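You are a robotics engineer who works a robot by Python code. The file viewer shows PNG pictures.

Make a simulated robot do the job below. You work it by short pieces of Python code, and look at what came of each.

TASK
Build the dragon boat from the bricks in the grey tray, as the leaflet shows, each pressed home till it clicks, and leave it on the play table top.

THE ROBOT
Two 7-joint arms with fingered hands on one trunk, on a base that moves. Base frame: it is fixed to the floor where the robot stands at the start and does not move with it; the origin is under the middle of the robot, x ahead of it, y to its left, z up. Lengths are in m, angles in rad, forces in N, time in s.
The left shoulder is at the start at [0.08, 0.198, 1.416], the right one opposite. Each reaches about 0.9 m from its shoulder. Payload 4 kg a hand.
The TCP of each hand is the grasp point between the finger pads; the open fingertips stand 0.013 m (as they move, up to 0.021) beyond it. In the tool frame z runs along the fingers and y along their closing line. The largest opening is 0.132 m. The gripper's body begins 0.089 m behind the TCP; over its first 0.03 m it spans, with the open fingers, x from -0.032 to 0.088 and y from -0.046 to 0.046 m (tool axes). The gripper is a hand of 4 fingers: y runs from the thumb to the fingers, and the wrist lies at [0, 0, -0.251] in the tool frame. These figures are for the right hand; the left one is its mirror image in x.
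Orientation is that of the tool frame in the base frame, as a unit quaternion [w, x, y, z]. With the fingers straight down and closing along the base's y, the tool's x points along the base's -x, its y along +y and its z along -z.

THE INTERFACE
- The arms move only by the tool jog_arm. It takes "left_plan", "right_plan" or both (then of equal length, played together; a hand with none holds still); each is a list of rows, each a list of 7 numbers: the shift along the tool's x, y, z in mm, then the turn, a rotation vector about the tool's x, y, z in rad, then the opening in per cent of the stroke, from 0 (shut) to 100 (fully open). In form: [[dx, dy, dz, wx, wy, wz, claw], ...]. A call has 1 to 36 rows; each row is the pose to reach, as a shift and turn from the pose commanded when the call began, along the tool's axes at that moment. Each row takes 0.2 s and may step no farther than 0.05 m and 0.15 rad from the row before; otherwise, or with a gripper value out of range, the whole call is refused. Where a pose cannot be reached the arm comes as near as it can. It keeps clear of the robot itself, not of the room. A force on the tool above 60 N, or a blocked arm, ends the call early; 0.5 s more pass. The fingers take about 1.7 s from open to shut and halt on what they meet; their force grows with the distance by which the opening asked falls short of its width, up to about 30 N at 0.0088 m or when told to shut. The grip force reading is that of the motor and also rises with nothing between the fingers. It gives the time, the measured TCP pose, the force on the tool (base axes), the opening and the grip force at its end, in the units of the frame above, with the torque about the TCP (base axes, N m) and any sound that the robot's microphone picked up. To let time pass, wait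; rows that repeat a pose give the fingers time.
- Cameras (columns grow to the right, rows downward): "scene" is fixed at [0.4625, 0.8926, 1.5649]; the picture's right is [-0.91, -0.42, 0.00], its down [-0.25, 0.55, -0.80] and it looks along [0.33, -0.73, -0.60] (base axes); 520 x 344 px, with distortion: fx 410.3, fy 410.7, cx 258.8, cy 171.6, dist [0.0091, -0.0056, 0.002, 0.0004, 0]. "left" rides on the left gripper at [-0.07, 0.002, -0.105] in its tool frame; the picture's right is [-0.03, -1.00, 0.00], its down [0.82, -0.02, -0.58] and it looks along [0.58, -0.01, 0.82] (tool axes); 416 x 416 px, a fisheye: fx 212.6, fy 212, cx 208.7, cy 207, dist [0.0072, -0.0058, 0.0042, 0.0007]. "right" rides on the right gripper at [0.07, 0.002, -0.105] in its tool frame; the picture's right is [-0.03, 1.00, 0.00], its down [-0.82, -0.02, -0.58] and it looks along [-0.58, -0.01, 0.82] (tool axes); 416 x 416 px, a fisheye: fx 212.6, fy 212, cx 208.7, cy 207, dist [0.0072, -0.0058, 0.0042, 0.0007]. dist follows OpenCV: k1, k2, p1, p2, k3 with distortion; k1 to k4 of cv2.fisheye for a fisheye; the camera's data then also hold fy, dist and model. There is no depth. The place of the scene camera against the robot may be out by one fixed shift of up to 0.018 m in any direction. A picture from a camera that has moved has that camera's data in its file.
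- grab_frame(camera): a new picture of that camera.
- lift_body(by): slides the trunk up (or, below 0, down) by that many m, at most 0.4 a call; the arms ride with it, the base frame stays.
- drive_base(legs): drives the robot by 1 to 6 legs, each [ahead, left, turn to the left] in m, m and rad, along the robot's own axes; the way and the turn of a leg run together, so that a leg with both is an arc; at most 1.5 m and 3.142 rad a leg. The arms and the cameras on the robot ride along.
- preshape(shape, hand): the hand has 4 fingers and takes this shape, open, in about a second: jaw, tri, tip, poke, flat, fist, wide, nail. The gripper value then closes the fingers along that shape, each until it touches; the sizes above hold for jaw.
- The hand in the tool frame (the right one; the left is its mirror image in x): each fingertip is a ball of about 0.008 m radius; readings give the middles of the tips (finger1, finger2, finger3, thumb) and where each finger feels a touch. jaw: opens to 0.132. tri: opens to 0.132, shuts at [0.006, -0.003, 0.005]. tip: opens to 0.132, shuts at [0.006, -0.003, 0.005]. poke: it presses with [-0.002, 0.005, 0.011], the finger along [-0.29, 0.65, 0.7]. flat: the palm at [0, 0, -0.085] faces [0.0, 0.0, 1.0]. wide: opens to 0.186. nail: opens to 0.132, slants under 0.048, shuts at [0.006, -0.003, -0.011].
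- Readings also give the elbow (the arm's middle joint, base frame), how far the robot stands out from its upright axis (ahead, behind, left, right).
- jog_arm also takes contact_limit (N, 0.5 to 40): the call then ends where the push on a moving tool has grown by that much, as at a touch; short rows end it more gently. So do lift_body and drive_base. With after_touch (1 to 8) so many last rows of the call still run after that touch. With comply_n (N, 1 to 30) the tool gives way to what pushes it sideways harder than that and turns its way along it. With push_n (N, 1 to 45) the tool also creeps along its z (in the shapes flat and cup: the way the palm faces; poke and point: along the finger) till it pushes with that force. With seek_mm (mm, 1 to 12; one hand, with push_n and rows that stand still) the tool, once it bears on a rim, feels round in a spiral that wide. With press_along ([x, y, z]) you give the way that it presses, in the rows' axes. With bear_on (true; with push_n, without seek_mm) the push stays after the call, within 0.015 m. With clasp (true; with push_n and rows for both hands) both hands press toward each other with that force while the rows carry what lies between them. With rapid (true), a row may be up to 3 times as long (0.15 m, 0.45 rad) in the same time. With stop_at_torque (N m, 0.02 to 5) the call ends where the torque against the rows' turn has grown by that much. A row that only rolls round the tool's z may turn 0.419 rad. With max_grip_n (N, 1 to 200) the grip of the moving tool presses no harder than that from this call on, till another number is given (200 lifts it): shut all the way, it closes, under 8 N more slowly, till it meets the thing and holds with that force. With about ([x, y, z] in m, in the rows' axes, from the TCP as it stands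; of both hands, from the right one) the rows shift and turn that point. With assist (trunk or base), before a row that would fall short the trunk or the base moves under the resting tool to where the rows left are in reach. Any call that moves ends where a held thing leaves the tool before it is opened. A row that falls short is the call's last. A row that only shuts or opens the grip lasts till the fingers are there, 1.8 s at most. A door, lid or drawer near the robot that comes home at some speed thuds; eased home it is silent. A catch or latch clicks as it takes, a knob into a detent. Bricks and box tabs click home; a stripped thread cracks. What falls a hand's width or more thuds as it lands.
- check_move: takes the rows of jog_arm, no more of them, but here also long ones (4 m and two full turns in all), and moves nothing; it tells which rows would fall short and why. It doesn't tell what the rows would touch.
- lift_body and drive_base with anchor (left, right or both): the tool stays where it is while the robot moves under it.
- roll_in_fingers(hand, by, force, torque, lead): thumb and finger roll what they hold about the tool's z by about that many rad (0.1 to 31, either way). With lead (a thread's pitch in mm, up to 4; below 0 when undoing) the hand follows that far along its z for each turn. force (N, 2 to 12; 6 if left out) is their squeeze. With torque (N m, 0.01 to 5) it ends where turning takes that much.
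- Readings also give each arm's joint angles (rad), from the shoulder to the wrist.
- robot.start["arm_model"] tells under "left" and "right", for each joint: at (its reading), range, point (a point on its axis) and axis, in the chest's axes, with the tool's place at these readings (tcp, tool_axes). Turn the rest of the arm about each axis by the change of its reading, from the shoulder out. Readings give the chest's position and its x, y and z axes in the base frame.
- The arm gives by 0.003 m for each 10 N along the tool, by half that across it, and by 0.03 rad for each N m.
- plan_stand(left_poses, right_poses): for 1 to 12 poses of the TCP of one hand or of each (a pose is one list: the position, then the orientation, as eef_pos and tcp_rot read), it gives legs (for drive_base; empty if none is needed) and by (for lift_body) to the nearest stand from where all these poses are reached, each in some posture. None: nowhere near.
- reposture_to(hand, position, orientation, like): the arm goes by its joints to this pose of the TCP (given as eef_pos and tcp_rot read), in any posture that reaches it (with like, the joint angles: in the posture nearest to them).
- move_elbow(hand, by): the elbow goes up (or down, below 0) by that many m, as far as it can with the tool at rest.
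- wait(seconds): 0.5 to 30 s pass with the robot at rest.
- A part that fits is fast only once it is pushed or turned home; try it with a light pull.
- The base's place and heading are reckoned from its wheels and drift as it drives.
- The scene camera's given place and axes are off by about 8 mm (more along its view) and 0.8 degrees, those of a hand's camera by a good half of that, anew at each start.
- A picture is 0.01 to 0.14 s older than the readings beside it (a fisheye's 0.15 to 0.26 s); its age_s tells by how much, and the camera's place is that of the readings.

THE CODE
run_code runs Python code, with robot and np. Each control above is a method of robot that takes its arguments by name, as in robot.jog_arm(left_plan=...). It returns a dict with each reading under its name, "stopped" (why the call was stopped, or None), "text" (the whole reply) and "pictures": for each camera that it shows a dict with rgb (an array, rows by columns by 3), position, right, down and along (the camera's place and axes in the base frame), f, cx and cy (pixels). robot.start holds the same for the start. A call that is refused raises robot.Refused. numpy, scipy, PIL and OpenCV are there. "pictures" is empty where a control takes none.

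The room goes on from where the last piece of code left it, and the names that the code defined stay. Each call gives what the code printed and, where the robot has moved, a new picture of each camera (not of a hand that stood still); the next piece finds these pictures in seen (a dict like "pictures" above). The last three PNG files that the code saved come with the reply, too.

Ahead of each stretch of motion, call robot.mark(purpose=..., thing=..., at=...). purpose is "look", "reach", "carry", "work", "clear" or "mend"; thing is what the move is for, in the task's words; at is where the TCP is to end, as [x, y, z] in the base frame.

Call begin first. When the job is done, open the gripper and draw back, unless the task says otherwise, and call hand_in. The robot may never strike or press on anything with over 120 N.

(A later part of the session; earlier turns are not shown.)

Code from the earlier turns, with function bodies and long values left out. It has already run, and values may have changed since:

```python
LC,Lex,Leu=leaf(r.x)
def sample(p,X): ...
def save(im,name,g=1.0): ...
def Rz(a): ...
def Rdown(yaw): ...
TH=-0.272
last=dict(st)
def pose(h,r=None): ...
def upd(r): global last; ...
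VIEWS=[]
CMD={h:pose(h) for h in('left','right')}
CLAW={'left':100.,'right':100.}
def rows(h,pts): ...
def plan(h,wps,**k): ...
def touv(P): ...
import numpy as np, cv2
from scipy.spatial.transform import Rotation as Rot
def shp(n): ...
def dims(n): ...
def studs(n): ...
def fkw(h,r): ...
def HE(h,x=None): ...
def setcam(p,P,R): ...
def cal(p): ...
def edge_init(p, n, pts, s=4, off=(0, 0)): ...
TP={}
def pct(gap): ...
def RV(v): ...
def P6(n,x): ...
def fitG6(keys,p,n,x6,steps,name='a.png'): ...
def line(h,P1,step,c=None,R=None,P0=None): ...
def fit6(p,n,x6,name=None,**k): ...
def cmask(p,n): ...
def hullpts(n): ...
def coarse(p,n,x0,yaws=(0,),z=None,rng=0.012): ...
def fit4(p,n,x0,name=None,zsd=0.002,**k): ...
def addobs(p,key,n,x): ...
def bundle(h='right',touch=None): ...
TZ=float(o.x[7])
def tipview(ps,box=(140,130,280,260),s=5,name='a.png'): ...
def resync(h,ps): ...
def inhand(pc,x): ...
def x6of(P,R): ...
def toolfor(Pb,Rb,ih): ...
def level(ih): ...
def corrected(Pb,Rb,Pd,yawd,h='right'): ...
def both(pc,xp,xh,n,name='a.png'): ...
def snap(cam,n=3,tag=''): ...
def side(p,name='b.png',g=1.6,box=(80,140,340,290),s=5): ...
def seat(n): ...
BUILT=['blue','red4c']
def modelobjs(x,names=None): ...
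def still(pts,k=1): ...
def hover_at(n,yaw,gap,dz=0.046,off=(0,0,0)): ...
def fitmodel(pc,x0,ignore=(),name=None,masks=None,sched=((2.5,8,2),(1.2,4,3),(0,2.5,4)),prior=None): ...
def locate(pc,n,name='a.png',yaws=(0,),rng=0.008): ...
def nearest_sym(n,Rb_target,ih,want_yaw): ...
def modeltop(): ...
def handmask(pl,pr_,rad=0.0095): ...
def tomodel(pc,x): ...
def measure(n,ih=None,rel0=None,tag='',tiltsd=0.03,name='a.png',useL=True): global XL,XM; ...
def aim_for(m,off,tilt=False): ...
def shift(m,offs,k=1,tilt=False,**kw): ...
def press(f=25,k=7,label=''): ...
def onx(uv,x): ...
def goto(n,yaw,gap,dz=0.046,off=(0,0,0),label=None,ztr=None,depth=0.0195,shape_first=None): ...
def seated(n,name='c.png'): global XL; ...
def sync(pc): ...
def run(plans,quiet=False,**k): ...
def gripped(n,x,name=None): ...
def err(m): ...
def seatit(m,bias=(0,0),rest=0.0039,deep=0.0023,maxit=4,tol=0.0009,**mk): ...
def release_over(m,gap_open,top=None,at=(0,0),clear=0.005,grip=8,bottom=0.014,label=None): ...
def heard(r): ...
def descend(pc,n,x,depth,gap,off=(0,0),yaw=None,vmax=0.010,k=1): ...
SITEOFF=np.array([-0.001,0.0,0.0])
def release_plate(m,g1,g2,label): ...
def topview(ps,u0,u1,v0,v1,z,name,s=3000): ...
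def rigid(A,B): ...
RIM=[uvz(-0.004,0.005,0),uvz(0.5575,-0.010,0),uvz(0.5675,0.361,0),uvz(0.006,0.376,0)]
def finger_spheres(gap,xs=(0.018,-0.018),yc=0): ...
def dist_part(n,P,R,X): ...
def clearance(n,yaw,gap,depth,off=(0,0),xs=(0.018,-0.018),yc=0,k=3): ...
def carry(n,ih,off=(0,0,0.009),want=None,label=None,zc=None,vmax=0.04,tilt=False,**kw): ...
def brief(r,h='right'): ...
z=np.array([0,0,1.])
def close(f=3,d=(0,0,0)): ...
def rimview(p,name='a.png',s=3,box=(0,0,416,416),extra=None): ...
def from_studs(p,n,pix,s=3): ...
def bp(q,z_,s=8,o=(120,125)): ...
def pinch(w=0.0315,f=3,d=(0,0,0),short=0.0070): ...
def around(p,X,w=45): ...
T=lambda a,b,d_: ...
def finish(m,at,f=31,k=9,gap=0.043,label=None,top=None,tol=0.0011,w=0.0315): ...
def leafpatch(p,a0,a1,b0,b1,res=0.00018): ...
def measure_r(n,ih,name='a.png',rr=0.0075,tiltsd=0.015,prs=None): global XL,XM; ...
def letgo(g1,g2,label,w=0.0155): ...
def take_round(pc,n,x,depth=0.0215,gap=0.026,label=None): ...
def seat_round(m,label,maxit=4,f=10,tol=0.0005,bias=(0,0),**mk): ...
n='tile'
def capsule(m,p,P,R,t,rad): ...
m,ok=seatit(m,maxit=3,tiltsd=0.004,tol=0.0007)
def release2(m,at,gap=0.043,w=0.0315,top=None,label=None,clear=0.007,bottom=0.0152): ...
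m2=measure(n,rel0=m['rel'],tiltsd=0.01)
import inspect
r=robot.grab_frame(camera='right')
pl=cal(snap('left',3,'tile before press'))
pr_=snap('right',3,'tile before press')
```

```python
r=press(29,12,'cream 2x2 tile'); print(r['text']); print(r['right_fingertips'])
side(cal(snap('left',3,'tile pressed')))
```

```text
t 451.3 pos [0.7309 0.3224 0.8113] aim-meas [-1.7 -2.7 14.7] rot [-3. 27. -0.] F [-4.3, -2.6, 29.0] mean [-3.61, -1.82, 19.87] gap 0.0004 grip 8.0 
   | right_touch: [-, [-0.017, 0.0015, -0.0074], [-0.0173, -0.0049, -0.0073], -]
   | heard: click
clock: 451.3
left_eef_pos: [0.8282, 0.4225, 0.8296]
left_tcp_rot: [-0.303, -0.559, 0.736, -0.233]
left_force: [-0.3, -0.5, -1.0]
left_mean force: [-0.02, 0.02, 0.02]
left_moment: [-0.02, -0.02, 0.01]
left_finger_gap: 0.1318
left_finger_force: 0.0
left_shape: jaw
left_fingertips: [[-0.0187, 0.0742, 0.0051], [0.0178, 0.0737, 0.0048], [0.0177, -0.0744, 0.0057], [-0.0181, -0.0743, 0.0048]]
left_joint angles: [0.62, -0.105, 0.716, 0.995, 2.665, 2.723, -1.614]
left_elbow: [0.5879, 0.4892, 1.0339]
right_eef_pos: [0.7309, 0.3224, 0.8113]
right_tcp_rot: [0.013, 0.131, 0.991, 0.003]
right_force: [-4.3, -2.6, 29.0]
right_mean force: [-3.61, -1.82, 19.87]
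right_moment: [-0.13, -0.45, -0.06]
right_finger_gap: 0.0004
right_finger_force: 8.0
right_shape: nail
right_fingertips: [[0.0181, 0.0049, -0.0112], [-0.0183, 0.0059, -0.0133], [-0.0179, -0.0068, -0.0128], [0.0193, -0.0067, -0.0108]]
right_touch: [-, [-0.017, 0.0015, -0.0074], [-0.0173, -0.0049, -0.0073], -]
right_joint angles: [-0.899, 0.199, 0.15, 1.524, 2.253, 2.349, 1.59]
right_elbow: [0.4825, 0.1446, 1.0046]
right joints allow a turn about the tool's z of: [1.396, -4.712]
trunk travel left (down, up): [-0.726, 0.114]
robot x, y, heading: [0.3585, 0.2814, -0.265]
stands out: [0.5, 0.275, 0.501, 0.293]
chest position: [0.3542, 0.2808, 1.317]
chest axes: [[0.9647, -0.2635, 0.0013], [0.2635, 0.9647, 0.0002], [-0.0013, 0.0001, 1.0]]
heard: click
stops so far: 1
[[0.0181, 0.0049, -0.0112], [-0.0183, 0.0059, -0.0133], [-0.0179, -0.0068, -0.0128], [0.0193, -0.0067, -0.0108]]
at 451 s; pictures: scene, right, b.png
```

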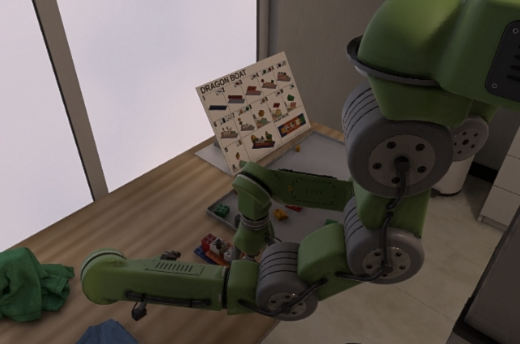

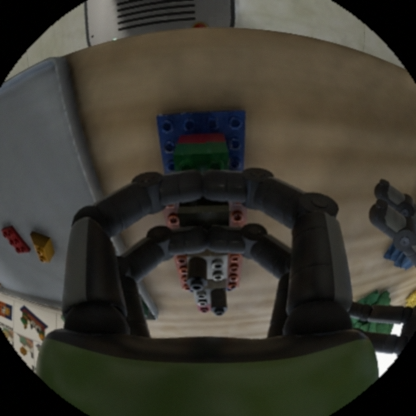

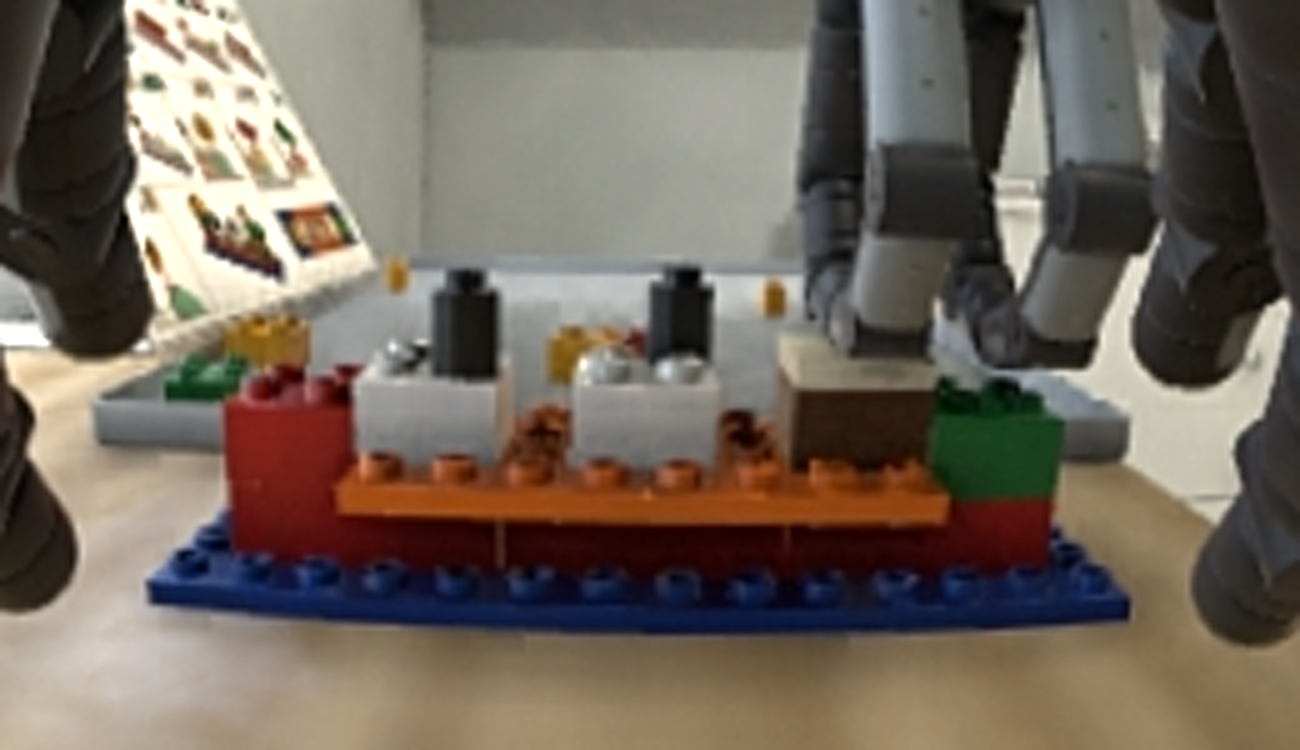

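```python
BUILT.append('tile')
print(RIM.round(4)); print(TP['green2'], touv(TP['green2'][:3]) if True else '')
def distrim(n):
    out=[]
    a_,b_,h_=dims(n); C=np.array([[sx*a_,sy*b_,0] for sx in(1,-1) for sy in(1,-1)])@Rz(TP[n][3]).T+np.r_[TP[n][:2],TZ]
    for i in range(4):
        a,b=RIM[i],RIM[(i+1)%4]; d=(b-a)/np.linalg.norm(b-a); nrm=np.array([d[1],-d[0],0]); out.append(((C-a)@nrm*1000).round(1))
    return out
print(dims('green2'))
for o in distrim('green2'): print(o)
for k in range(-1,3):
    yaw=TP['green2'][3]+k*np.pi/2
    for off in((0.018,0),(-0.018,0)):
        for depth in(0.0195,0.023,0.026):
            print(round(yaw,2),off,depth,clearance('green2',yaw,0.040,depth,off))
```

```text
Traceback (most recent call last):
  File "code202", line 2, in <module>
    print(RIM.round(4)); print(TP['green2'], touv(TP['green2'][:3]) if True else '')
          ^^^^^^^^^
AttributeError: 'list' object has no attribute 'round'. Did you mean: 'count'?
at 451 s; pictures: none, as the robot has not moved
```

```python
print(BUILT); print(np.array(RIM).round(4)); print(TP['green2'])
def distrim(n):
    out=[]
    a_,b_,h_=dims(n); C=np.array([[sx*a_,sy*b_,0] for sx in(1,-1) for sy in(1,-1)])@Rz(TP[n][3]).T+np.r_[TP[n][:2],TZ]
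    for i in range(4):
        a,b=RIM[i],RIM[(i+1)%4]; d=(b-a)/np.linalg.norm(b-a); nrm=np.array([d[1],-d[0],0]); out.append(((C-a)@nrm*1000).round(1))
    return out
for n_ in ['green2','yel2','yslope','gslope','redp','yr1']: print(n_,shp(n_),dims(n_))
for o in distrim('green2'): print(o)
for k in range(-1,3):
    yaw=TP['green2'][3]+k*np.pi/2
    for off in((0.018,0),(-0.018,0)):
        for depth in(0.0195,0.023,0.026):
            print(round(yaw,2),off,depth,clearance('green2',yaw,0.040,depth,off))
```

```text
['blue', 'red4c', 'red4b', 'red4a', 'or1', 'or2', 'green1', 'red2', 'white1', 'white2', 'brown', 'bk2', 'bk1', 'tile']
[[ 0.4711 -0.298   0.    ]
 [ 0.6004  0.2507  0.    ]
 [ 0.9605  0.1606  0.    ]
 [ 0.8238 -0.3852  0.    ]]
[0.91351558 0.14902921 0.76445147 0.03215186]
green2 (2, 2, 3, 'b') (0.01575, 0.01575, 0.019200000000000002)
yel2 (2, 2, 3, 'b') (0.01575, 0.01575, 0.019200000000000002)
yslope (2, 2, 3, 's') (0.01575, 0.01575, 0.019200000000000002)
gslope (3, 2, 3, 's') (0.02375, 0.01575, 0.019200000000000002)
redp (3, 2, 1, 'b') (0.02375, 0.01575, 0.0064)
yr1 (1, 1, 3, 'r') (0.00775, 0.00775, 0.019200000000000002)
[339.2 347.4 308.8 317. ]
[ 3.2 33.5 11.8 42.1]
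[31.9 23.3 62.2 53.6]
[559.6 529.3 551.1 520.8]
-1.54 (0.018, 0) 0.0195 [('rim2', -4.6), ('rim1', 5.8), ('yel2', 40.3)]
-1.54 (0.018, 0) 0.023 [('rim2', -2.0), ('rim1', 6.7), ('yel2', 40.3)]
-1.54 (0.018, 0) 0.026 [('rim2', -0.2), ('rim1', 7.5), ('yel2', 40.3)]
-1.54 (-0.018, 0) 0.0195 [('rim1', -7.3), ('rim2', 2.7), ('yel2', 76.2)]
-1.54 (-0.018, 0) 0.023 [('rim1', -5.3), ('rim2', 4.9), ('yel2', 76.2)]
-1.54 (-0.018, 0) 0.026 [('rim1', -2.5), ('rim2', 7.1), ('yel2', 76.2)]
0.03 (0.018, 0) 0.0195 [('rim2', -8.2), ('rim1', -7.3), ('yel2', 36.9)]
0.03 (0.018, 0) 0.023 [('rim2', -5.6), ('rim1', -5.3), ('yel2', 37.8)]
0.03 (0.018, 0) 0.026 [('rim2', -2.6), ('rim1', -2.5), ('yel2', 38.8)]
0.03 (-0.018, 0) 0.0195 [('rim1', -7.3), ('rim2', 23.5), ('yel2', 33.5)]
0.03 (-0.018, 0) 0.023 [('rim1', -5.3), ('rim2', 25.2), ('yel2', 34.5)]
0.03 (-0.018, 0) 0.026 [('rim1', -2.5), ('rim2', 26.8), ('yel2', 35.5)]
1.6 (0.018, 0) 0.0195 [('rim1', -7.3), ('rim2', 2.7), ('yel2', 76.2)]
1.6 (0.018, 0) 0.023 [('rim1', -5.3), ('rim2', 4.9), ('yel2', 76.2)]
1.6 (0.018, 0) 0.026 [('rim1', -2.5), ('rim2', 7.1), ('yel2', 76.2)]
1.6 (-0.018, 0) 0.0195 [('rim2', -4.6), ('rim1', 5.8), ('yel2', 40.3)]
1.6 (-0.018, 0) 0.023 [('rim2', -2.0), ('rim1', 6.7), ('yel2', 40.3)]
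1.6 (-0.018, 0) 0.026 [('rim2', -0.2), ('rim1', 7.5), ('yel2', 40.3)]
3.17 (0.018, 0) 0.0195 [('rim1', -7.3), ('rim2', 23.5), ('yel2', 33.5)]
3.17 (0.018, 0) 0.023 [('rim1', -5.3), ('rim2', 25.2), ('yel2', 34.5)]
3.17 (0.018, 0) 0.026 [('rim1', -2.5), ('rim2', 26.8), ('yel2', 35.5)]
3.17 (-0.018, 0) 0.0195 [('rim2', -8.2), ('rim1', -7.3), ('yel2', 36.9)]
3.17 (-0.018, 0) 0.023 [('rim2', -5.6), ('rim1', -5.3), ('yel2', 37.8)]
3.17 (-0.018, 0) 0.026 [('rim2', -2.6), ('rim1', -2.5), ('yel2', 38.8)]
at 451 s; pictures: none, as the robot has not moved
```

```python
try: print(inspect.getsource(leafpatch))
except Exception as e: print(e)
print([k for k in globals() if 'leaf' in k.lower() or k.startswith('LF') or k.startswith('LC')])
for yaw in(-1.7,-1.76,-1.815,-1.87):
    for gap in (0.038,0.040):
        print(yaw,gap,clearance('green2',yaw,gap,0.0215,(0.018,0)))
P0,R0=CMD['right']
for yaw in(-1.76,-1.815):
    Ph,Rh,g=hover_at('green2',yaw,0.04,0.0215,(0.018,0,0))
    print(robot.check_move(right_plan=rows('right',[(P0+z*0.05,R0,0),(Ph+z*0.06,Rh,50),(Ph,Rh,30)]))['text'])
sc=snap('scene',3); im=cv2.resize(sc['rgb'][30:300,150:400],None,fx=4,fy=4,interpolation=cv2.INTER_CUBIC); save(im,'a.png',1.5)
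```

```text
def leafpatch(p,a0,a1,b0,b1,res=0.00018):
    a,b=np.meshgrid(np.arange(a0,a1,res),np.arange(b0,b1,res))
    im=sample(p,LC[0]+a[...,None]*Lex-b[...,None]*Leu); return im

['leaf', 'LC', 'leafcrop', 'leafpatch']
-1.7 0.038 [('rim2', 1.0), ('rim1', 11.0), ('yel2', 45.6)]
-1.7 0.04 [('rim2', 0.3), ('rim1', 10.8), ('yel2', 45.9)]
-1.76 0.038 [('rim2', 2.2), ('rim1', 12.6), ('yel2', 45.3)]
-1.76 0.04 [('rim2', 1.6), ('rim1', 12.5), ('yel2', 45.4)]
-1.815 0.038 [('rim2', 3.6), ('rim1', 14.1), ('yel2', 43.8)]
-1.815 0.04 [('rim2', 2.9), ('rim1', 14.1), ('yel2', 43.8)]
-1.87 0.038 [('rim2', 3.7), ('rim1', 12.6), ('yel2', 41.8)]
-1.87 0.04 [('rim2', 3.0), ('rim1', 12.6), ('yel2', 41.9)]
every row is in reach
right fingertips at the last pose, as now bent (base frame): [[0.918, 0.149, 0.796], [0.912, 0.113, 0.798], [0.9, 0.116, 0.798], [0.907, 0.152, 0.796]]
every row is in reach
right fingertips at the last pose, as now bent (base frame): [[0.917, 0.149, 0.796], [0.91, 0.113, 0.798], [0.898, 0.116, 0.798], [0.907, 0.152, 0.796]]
at 451 s; pictures: scene, a.png
```

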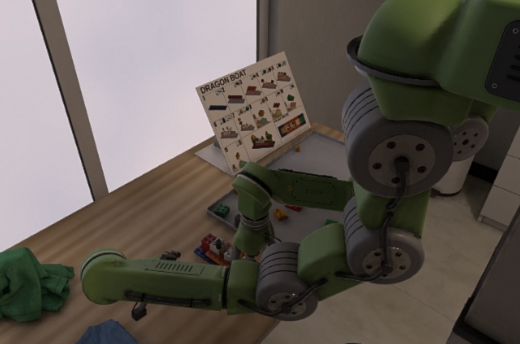

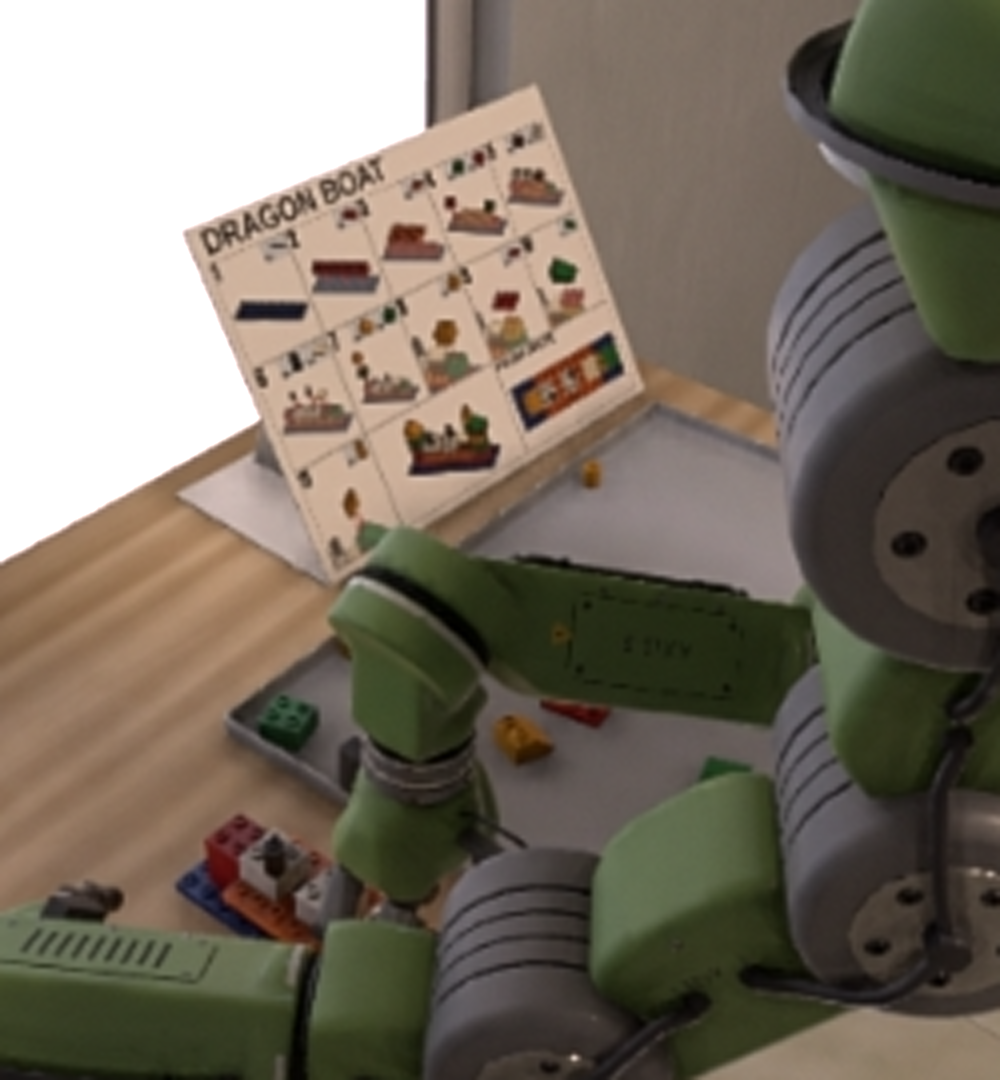

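```python
print(np.array(LC).round(3)); print([touv(c) for c in LC]); print(touv(np.r_[TP['green2'][:2],TZ]), touv(np.r_[TP['yel2'][:2],TZ]),touv(np.r_[TP['yr1'][:2],TZ]), [touv(c) for c in RIM])
print(modeltop(), SITEOFF, TH)
```

```text
[[ 1.118 -0.072  1.019]
 [ 0.987 -0.466  1.019]
 [ 0.847 -0.419  0.758]
 [ 0.979 -0.025  0.758]]
[array([0.38676986, 0.57567392, 1.01946578]), array([-0.02771003,  0.55473881,  1.01946578]), array([-0.02028478,  0.40773124,  0.758     ]), array([0.39419512, 0.42866635, 0.758     ])]
[0.54472931 0.3188934  0.76282143] [0.44117954 0.33717248 0.76282143] [0.14189343 0.35300071 0.76282143] [array([-0.00474203,  0.01279916,  0.        ]), array([ 0.5585, -0.01  ,  0.    ]), array([0.5685, 0.361 , 0.    ]), array([0.006, 0.376, 0.   ])]
0.8346 [-0.001  0.     0.   ] -0.272
at 451 s; pictures: none, as the robot has not moved
```

```python
n='green2'
pc=goto(n,-1.79,0.11,dz=0.066,off=(0.018,0,0),label='green 2x2 brick')
seated('tile')
x=locate(pc,n); print(inhand(pc,x)[0]*1000)
rimview(pc,'b.png',s=4,box=(90,70,330,310))
```

```text
t 455.6 pos [0.9096 0.1315 0.8295] aim-meas [ 0.  -0.  -0.7] rot [-6.  1.  2.] F [-0.5, 0.0, 0.1] mean [-0.39, -0.41, 0.07] gap 0.1071 grip 0.2 
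tile side check: along 0.16 mm, up 0.14 mm, pitch 15 mrad [(3.13, 0.75)] [(3.75, 0.69)] model moved [ 1.1 -0.9 -0.2  0.2]
green2 [0.9146 0.1482 0.7641 0.0201] [0.04 0.09 0.23 3.01] [(1.78, 0.64)]
[17.33954289  2.31026685 65.20950821]
at 456 s; pictures: scene, right, c.png, a.png, b.png
```

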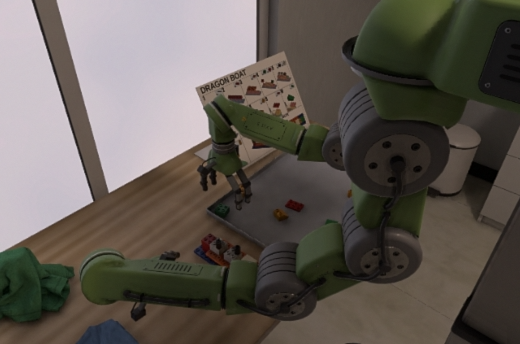

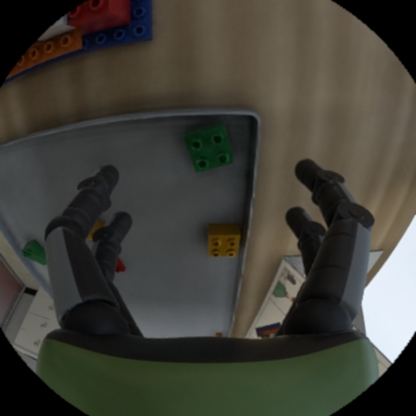

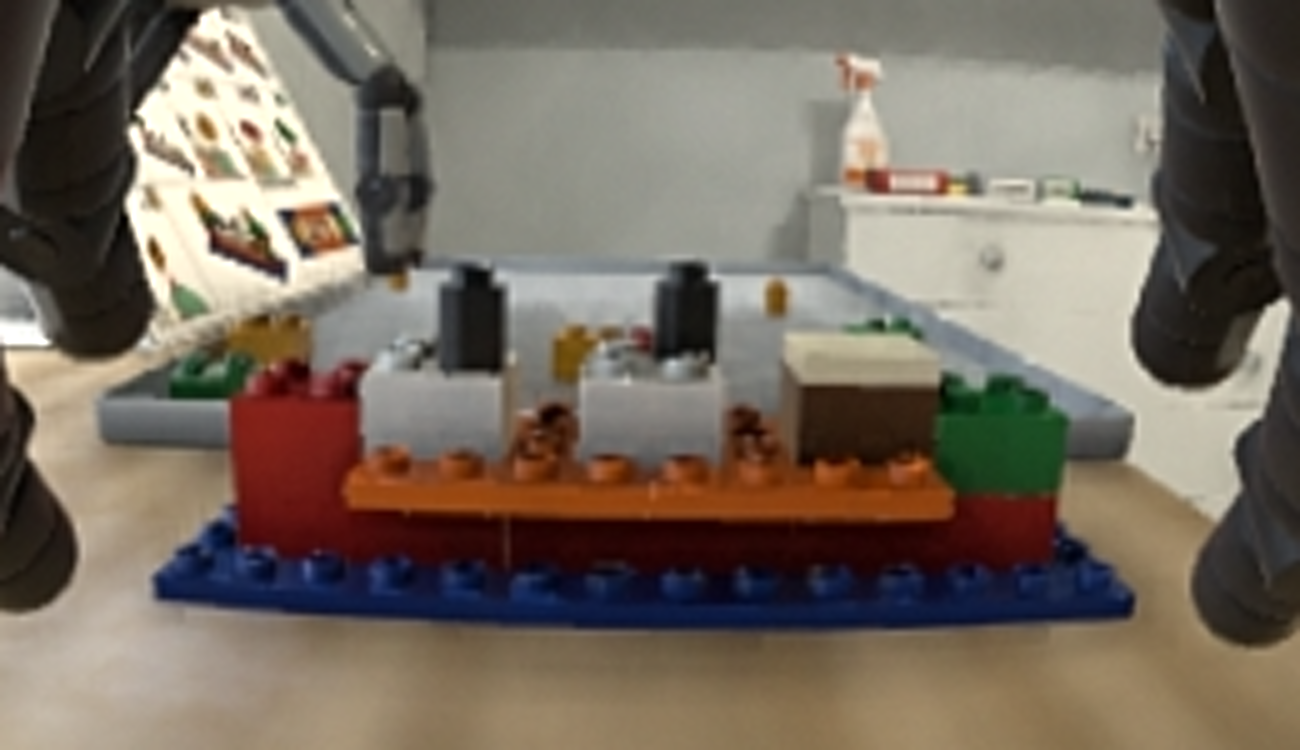

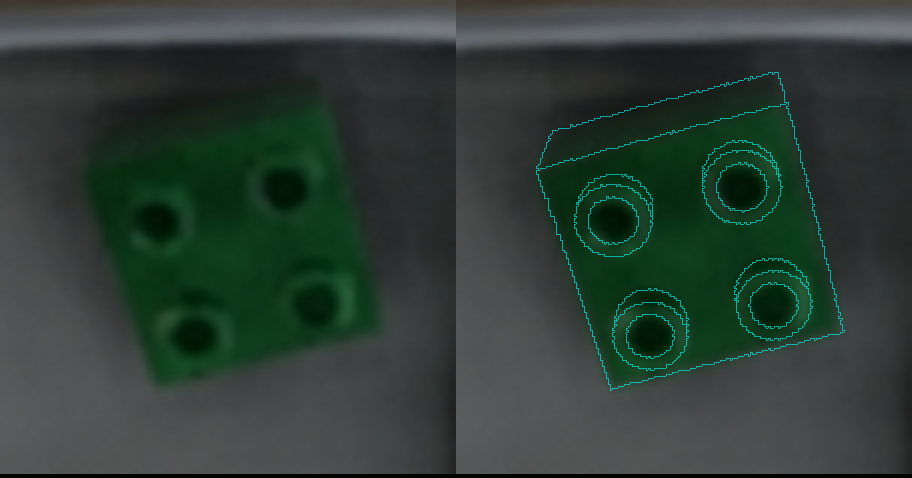

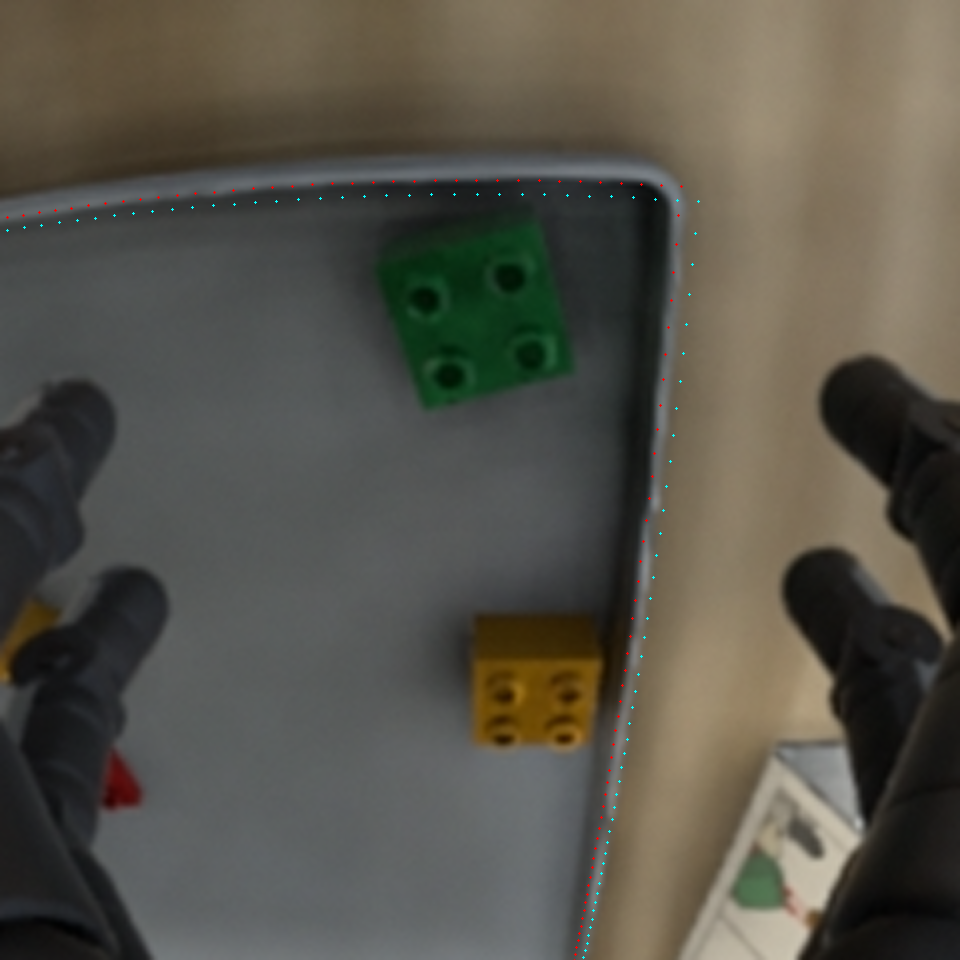

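```python
def profile(p,X0,d,nrm,zz,s0=-0.02,s1=0.02,half=0.01):
    s=np.arange(s0,s1,0.0005); t=np.linspace(-half,half,15)
    X=X0[None,None]+s[:,None,None]*nrm+t[None,:,None]*d; X[...,2]=zz
    return s,sample(p,X).astype(float).mean((1,2))
a,b=np.array(RIM[2]),np.array(RIM[3]); d=(b-a)/np.linalg.norm(b-a); nrm=np.array([d[1],-d[0],0])
from PIL import Image,ImageDraw
for t in(0.025,0.06,0.10):
    for zz,nm in((TZ+0.015,'top'),(TZ,'floor')):
        s,v=profile(pc,a+d*t,d,nrm,zz,-0.006,0.014)
        print(t,nm,' '.join('%.0f:%d'%(si*1000,vi) for si,vi in zip(s[::2],v[::2])))
print('brick centre from model line',(np.r_[x[:2],0]-a)@nrm,(np.r_[x[:2],0]-a)@d)
```

```text
0.025 top -6:73 -5:72 -4:71 -3:69 -2:67 -1:65 0:64 1:63 2:66 3:69 4:59 5:37 6:23 7:20 8:18 9:16 10:17 11:21 12:25 13:28
0.025 floor -6:67 -5:65 -4:64 -3:63 -2:65 -1:70 0:65 1:48 2:29 3:21 4:19 5:17 6:15 7:17 8:20 9:23 10:26 11:27 12:28 13:28
0.06 top -6:70 -5:69 -4:68 -3:67 -2:66 -1:64 0:62 1:64 2:72 3:67 4:43 5:22 6:18 7:17 8:15 9:16 10:21 11:27 12:32 13:35
0.06 floor -6:65 -5:63 -4:61 -3:60 -2:67 -1:73 0:64 1:37 2:19 3:17 4:15 5:13 6:14 7:18 8:23 9:28 10:32 11:35 12:37 13:38
0.1 top -6:70 -5:69 -4:67 -3:65 -2:64 -1:63 0:64 1:71 2:74 3:58 4:33 5:19 6:18 7:16 8:13 9:12 10:14 11:18 12:21 13:22
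0.1 floor -6:64 -5:63 -4:62 -3:68 -2:79 -1:76 0:55 1:32 2:21 3:19 4:17 5:15 6:16 7:20 8:24 9:27 10:29 11:30 12:32 13:33
brick centre from model line 0.04143196207921649 0.02319832231031611
at 456 s; pictures: none, as the robot has not moved
```

```python
RIM_OLD=[np.array(c).copy() for c in RIM]
RIM[2]=np.array(RIM[2])+nrm*0.004; RIM[3]=np.array(RIM[3])+nrm*0.002
TP['green2']=x.copy()
def selfclear(n,yaw,gap,depth,off):
    R=Rdown(yaw); P=np.r_[TP[n][:2],TZ]-R@np.array([off[0],off[1],depth]); C,rad=finger_spheres(gap); X=C@R.T+P
    dd=dist_part(n,np.r_[TP[n][:2],TZ],Rz(TP[n][3]),X)-rad
    return (dd[C[:,1]>0].min()*1000).round(1),(dd[C[:,1]<0].min()*1000).round(1)
for yaw in(-1.79,-1.82):
  for gap,depth,oy in((0.048,0.030,0.005),(0.048,0.026,0.005),(0.046,0.025,0.005),(0.044,0.024,0.005),(0.042,0.023,0.005),(0.040,0.022,0.005),(0.038,0.021,0.005),(0.036,0.021,0.005),(0.033,0.021,0.005)):
    print(yaw,gap,depth,oy,clearance(n,yaw,gap,depth,(0.018,oy),k=2),selfclear(n,yaw,gap,depth,(0.018,oy)))
```

```text
-1.79 0.048 0.03 0.005 [('rim2', 5.3), ('rim1', 16.0)] (np.float64(3.4), np.float64(12.4))
-1.79 0.048 0.026 0.005 [('rim2', 2.8), ('rim1', 14.7)] (np.float64(2.0), np.float64(11.7))
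-1.79 0.046 0.025 0.005 [('rim2', 2.6), ('rim1', 14.5)] (np.float64(0.9), np.float64(10.6))
-1.79 0.044 0.024 0.005 [('rim2', 2.6), ('rim1', 14.3)] (np.float64(-0.1), np.float64(9.7))
-1.79 0.042 0.023 0.005 [('rim2', 2.8), ('rim1', 14.2)] (np.float64(-1.0), np.float64(8.7))
-1.79 0.04 0.022 0.005 [('rim2', 2.6), ('rim1', 14.1)] (np.float64(-2.0), np.float64(7.7))
-1.79 0.038 0.021 0.005 [('rim2', 2.5), ('rim1', 14.0)] (np.float64(-3.0), np.float64(6.7))
-1.79 0.036 0.021 0.005 [('rim2', 3.3), ('rim1', 14.1)] (np.float64(-3.9), np.float64(5.8))
-1.79 0.033 0.021 0.005 [('rim2', 4.3), ('rim1', 14.1)] (np.float64(-5.4), np.float64(4.3))
-1.82 0.048 0.03 0.005 [('rim2', 5.9), ('rim1', 16.5)] (np.float64(3.2), np.float64(12.1))
-1.82 0.048 0.026 0.005 [('rim2', 3.3), ('rim1', 15.2)] (np.float64(1.8), np.float64(11.4))
-1.82 0.046 0.025 0.005 [('rim2', 3.2), ('rim1', 15.0)] (np.float64(0.7), np.float64(10.4))
-1.82 0.044 0.024 0.005 [('rim2', 3.2), ('rim1', 14.8)] (np.float64(-0.3), np.float64(9.4))
-1.82 0.042 0.023 0.005 [('rim2', 3.3), ('rim1', 14.6)] (np.float64(-1.2), np.float64(8.4))
-1.82 0.04 0.022 0.005 [('rim2', 3.1), ('rim1', 14.5)] (np.float64(-2.2), np.float64(7.5))
-1.82 0.038 0.021 0.005 [('rim2', 3.2), ('rim1', 14.5)] (np.float64(-3.1), np.float64(6.5))
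-1.82 0.036 0.021 0.005 [('rim2', 3.9), ('rim1', 14.5)] (np.float64(-4.1), np.float64(5.5))
-1.82 0.033 0.021 0.005 [('rim2', 4.8), ('rim1', 14.5)] (np.float64(-5.6), np.float64(4.1))
at 456 s; pictures: none, as the robot has not moved
```

```python
upd(robot.preshape(shape='tip',hand='right')); CLAW['right']=100.0
Pm,Rm=pc['tool']; P0,R0=CMD['right']
Rn=Rz(-0.02)@R0; Rmn=Rz(-0.02)@Rm
def aimtool(pc,x,off,depth,Rmn):
    Pm,Rm=pc['tool']; return np.array([x[0],x[1],(x[2]+TZ)/2])-Rmn@np.array([off[0],off[1],depth])+(CMD['right'][0]-Pm)*0.7
Pn=aimtool(pc,x,(0.018,0.005),0.028,Rmn)
pr=plan('right',[(Pn+z*0.018,Rn,pct(0.048)),(Pn,Rn,pct(0.048))],vmax=0.010,blend=0.004)
r=run({'right':still(pr,2)}); print(r['right_fingertips'])
pc2=cal(snap('right',3,n+' down')); x2=fit4(pc2,n,x,'a.png'); print(inhand(pc2,x2)[0]*1000)
rimview(pc2,'b.png',s=5,box=(130,90,330,290))
```

```text
t 459.0 pos [0.9064 0.1318 0.7917] aim-meas [-0.2 -0.  -0.6] rot [-5. -4. -4.] F [-0.5, 0.0, 0.6] mean [0.28, 0.08, -0.18] gap 0.0463 grip 0.1 
[[0.0184, 0.0313, 0.0047], [-0.0179, 0.0309, 0.0052], [-0.0178, -0.0313, 0.0057], [0.0194, -0.0321, 0.0066]]
green2 [0.9135 0.1479 0.7629 0.0233] [0.03 0.08 0.17 2.21] [(1.73, 0.64)]
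[16.64248371  3.95970751 28.09536309]
at 459 s; pictures: scene, right, a.png, b.png
```

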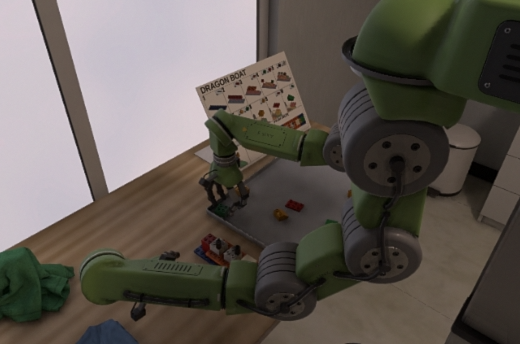

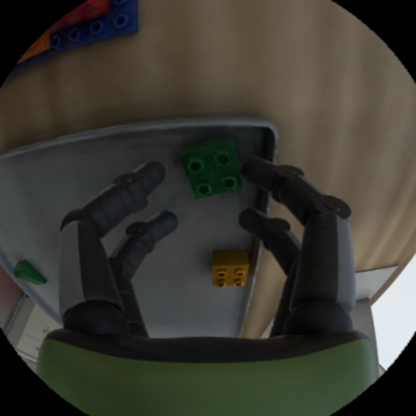

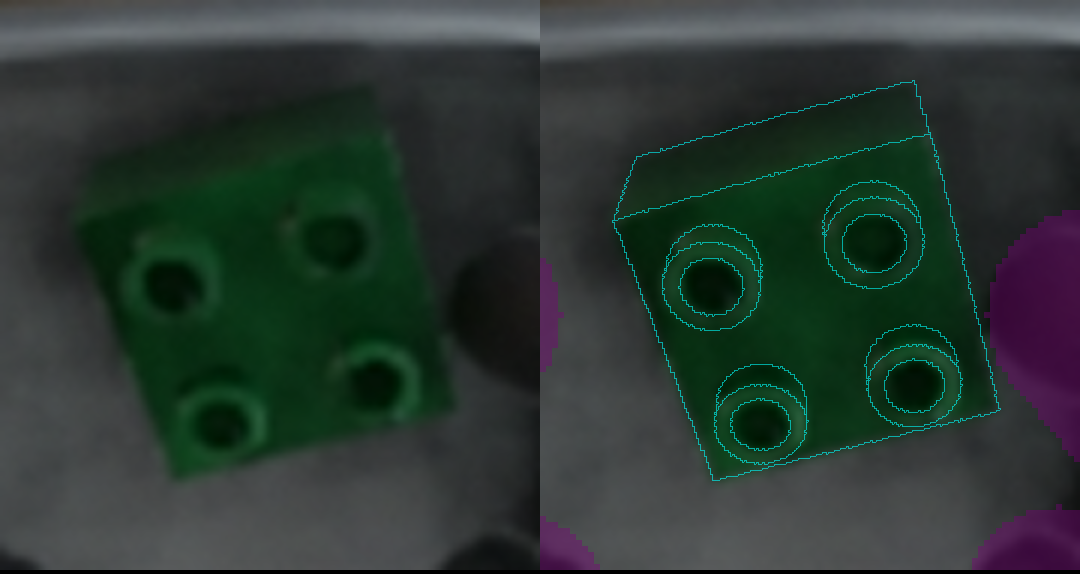

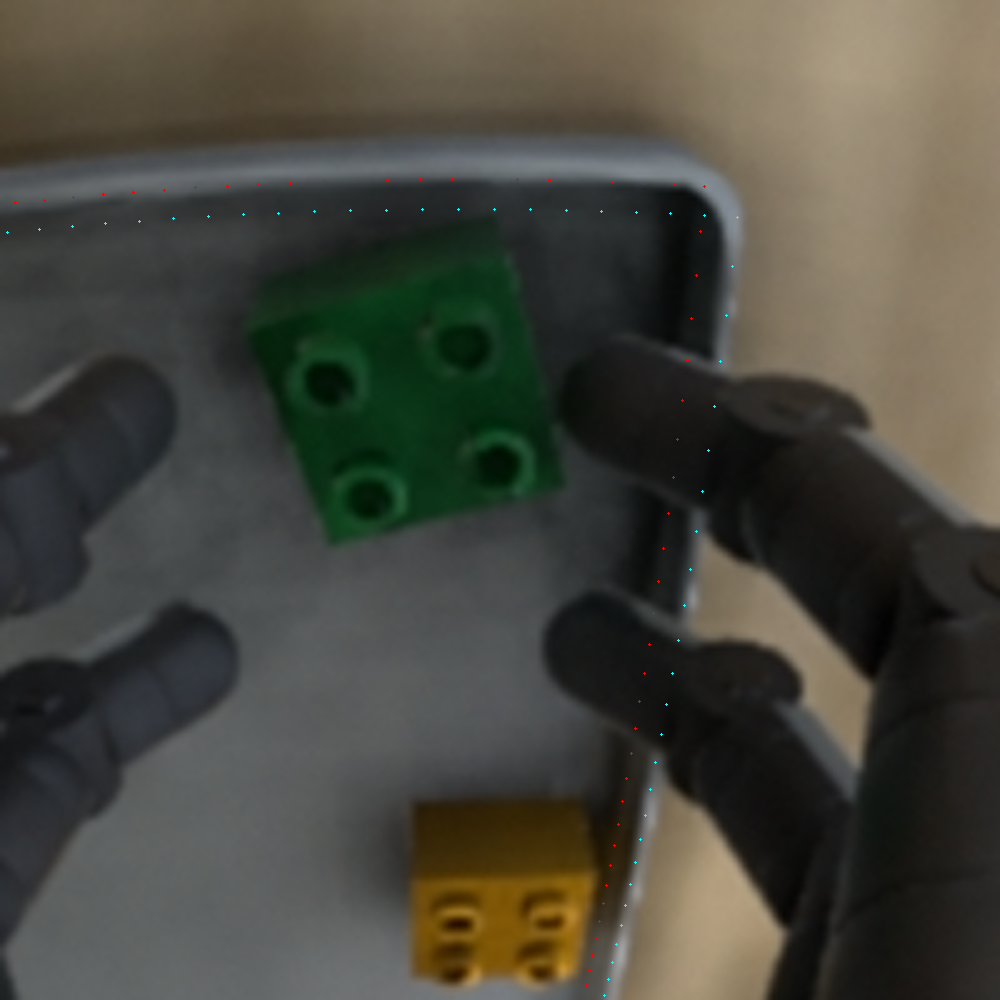

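```python
P0,R0=CMD['right']
f_=lambda dx,dy,dz:P0+R0@np.array([dx,dy,dz])
pts=[(f_(-.001,-.0003,.003),R0,pct(0.048)),(f_(-.0015,-.0005,.005),R0,pct(0.044)),(f_(-.0015,-.0005,.0065),R0,pct(0.040)),(f_(-.0015,-.0005,.0075),R0,pct(0.036)),(f_(-.0015,-.0005,.0075),R0,pct(0.0255)),(f_(-.0015,-.0005,.0075),R0,pct(0.0255))]
r=run({'right':pts},max_grip_n=3); print(r['right_fingertips'])
xg=x2.copy(); xg[:2]+=(R0@np.array([0,-0.004,0]))[:2]
ih=gripped(n,xg,'a.png'); print(Rot.from_matrix(ih[1]@np.diag([1,-1,-1])).as_rotvec())
rimview(VIEWS[-1] if 'tool' in VIEWS[-1] else cal(VIEWS[-1]),'b.png',s=5,box=(130,90,330,290))
```

```text
t 460.8 pos [0.9051 0.1302 0.7849] aim-meas [ 0.2  0.2 -1.3] rot [-5. -4. -4.] F [0.4, 0.3, 0.9] mean [0.34, -0.44, 0.33] gap 0.028 grip 2.6 
   | right_touch: [[0.0166, 0.0156, 0.0048], -, -, [0.0188, -0.0168, 0.0053]]
[[0.018, 0.022, 0.0048], [-0.0178, 0.0172, 0.0046], [-0.0182, -0.0183, 0.004], [0.0191, -0.0224, 0.0049]]
green2 [ 0.9087  0.1488  0.7642 -0.0304  0.0024  0.0015] [0.08 0.09 0.13 1.65 2.35 3.15] [(1.41, 0.71)]
   in hand [18.2 -0.2 20.9]
[-0.00333693  0.00203926  1.36432144]
at 461 s; pictures: scene, right, a.png, b.png
```

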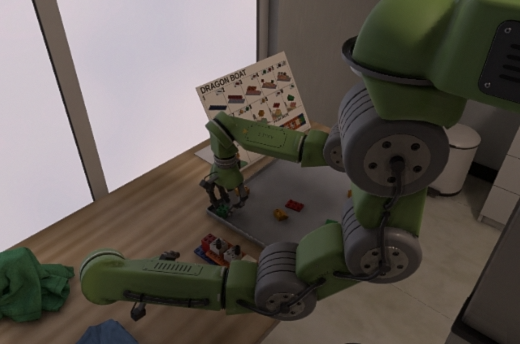

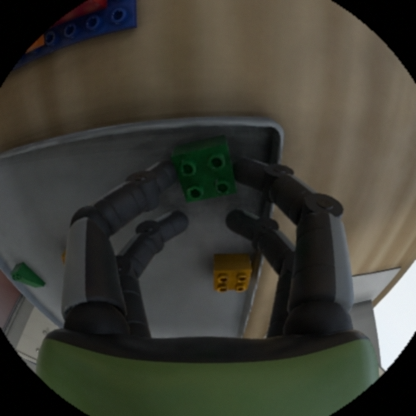

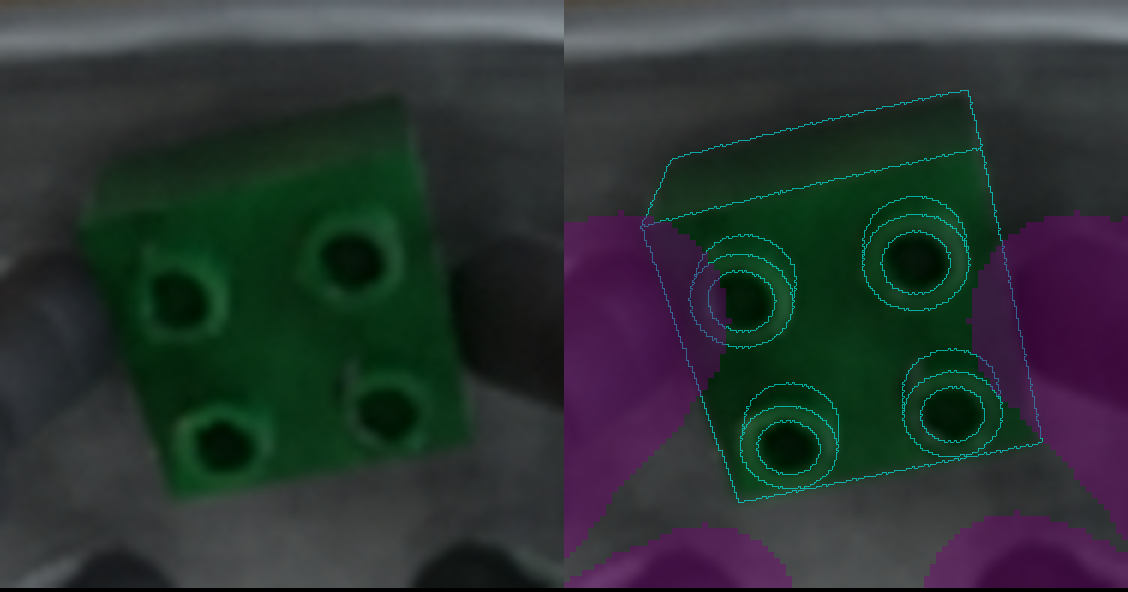

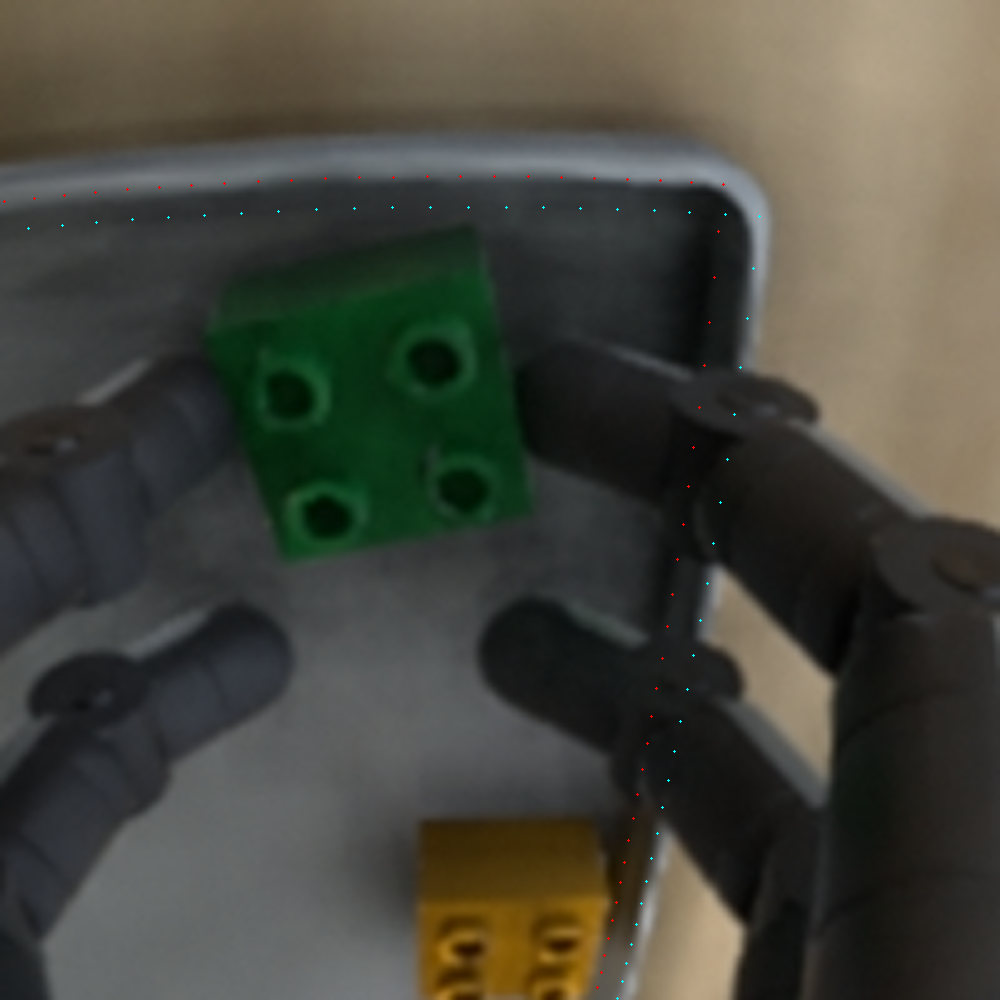

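```python
r,ih=carry(n,ih,off=(-0.003,0,0.012),label='green 2x2 brick')
m=measure(n,ih); side(m['pl'])
```

```text
t 464.7 pos [0.8904 0.2731 0.8376] aim-meas [-0.1  1.7 -0.1] rot [ 1. -4.  4.] F [0.5, -0.1, -0.3] mean [-0.14, 0.12, 0.14] gap 0.0277 grip 2.5 
   | right_touch: [[0.018, 0.0168, 0.0049], -, -, [0.0192, -0.0171, 0.0052]]
model R [ 7.9360e-01  3.0280e-01  7.6010e-01  2.8899e+00  5.0000e-04 -7.0000e-04] [(2.8, 0.72)] L-R mm [ 0.3  0.  -1.6 -2.2] [(3.5, 0.69)]
green2 off seat mm: right only [-3.3   1.34 12.12] [-10. -25.  -1.]  both [-3.    1.22 12.57] yaw,tilt mrad [ -9. -28.  -5.] sd [0.07 0.05 0.09 1.54 1.88 2.34] [(2.34, 0.73), (6.16, 0.5)]
   in hand [18.5  0.5 20.6]
at 465 s; pictures: scene, right, a.png, b.png
```

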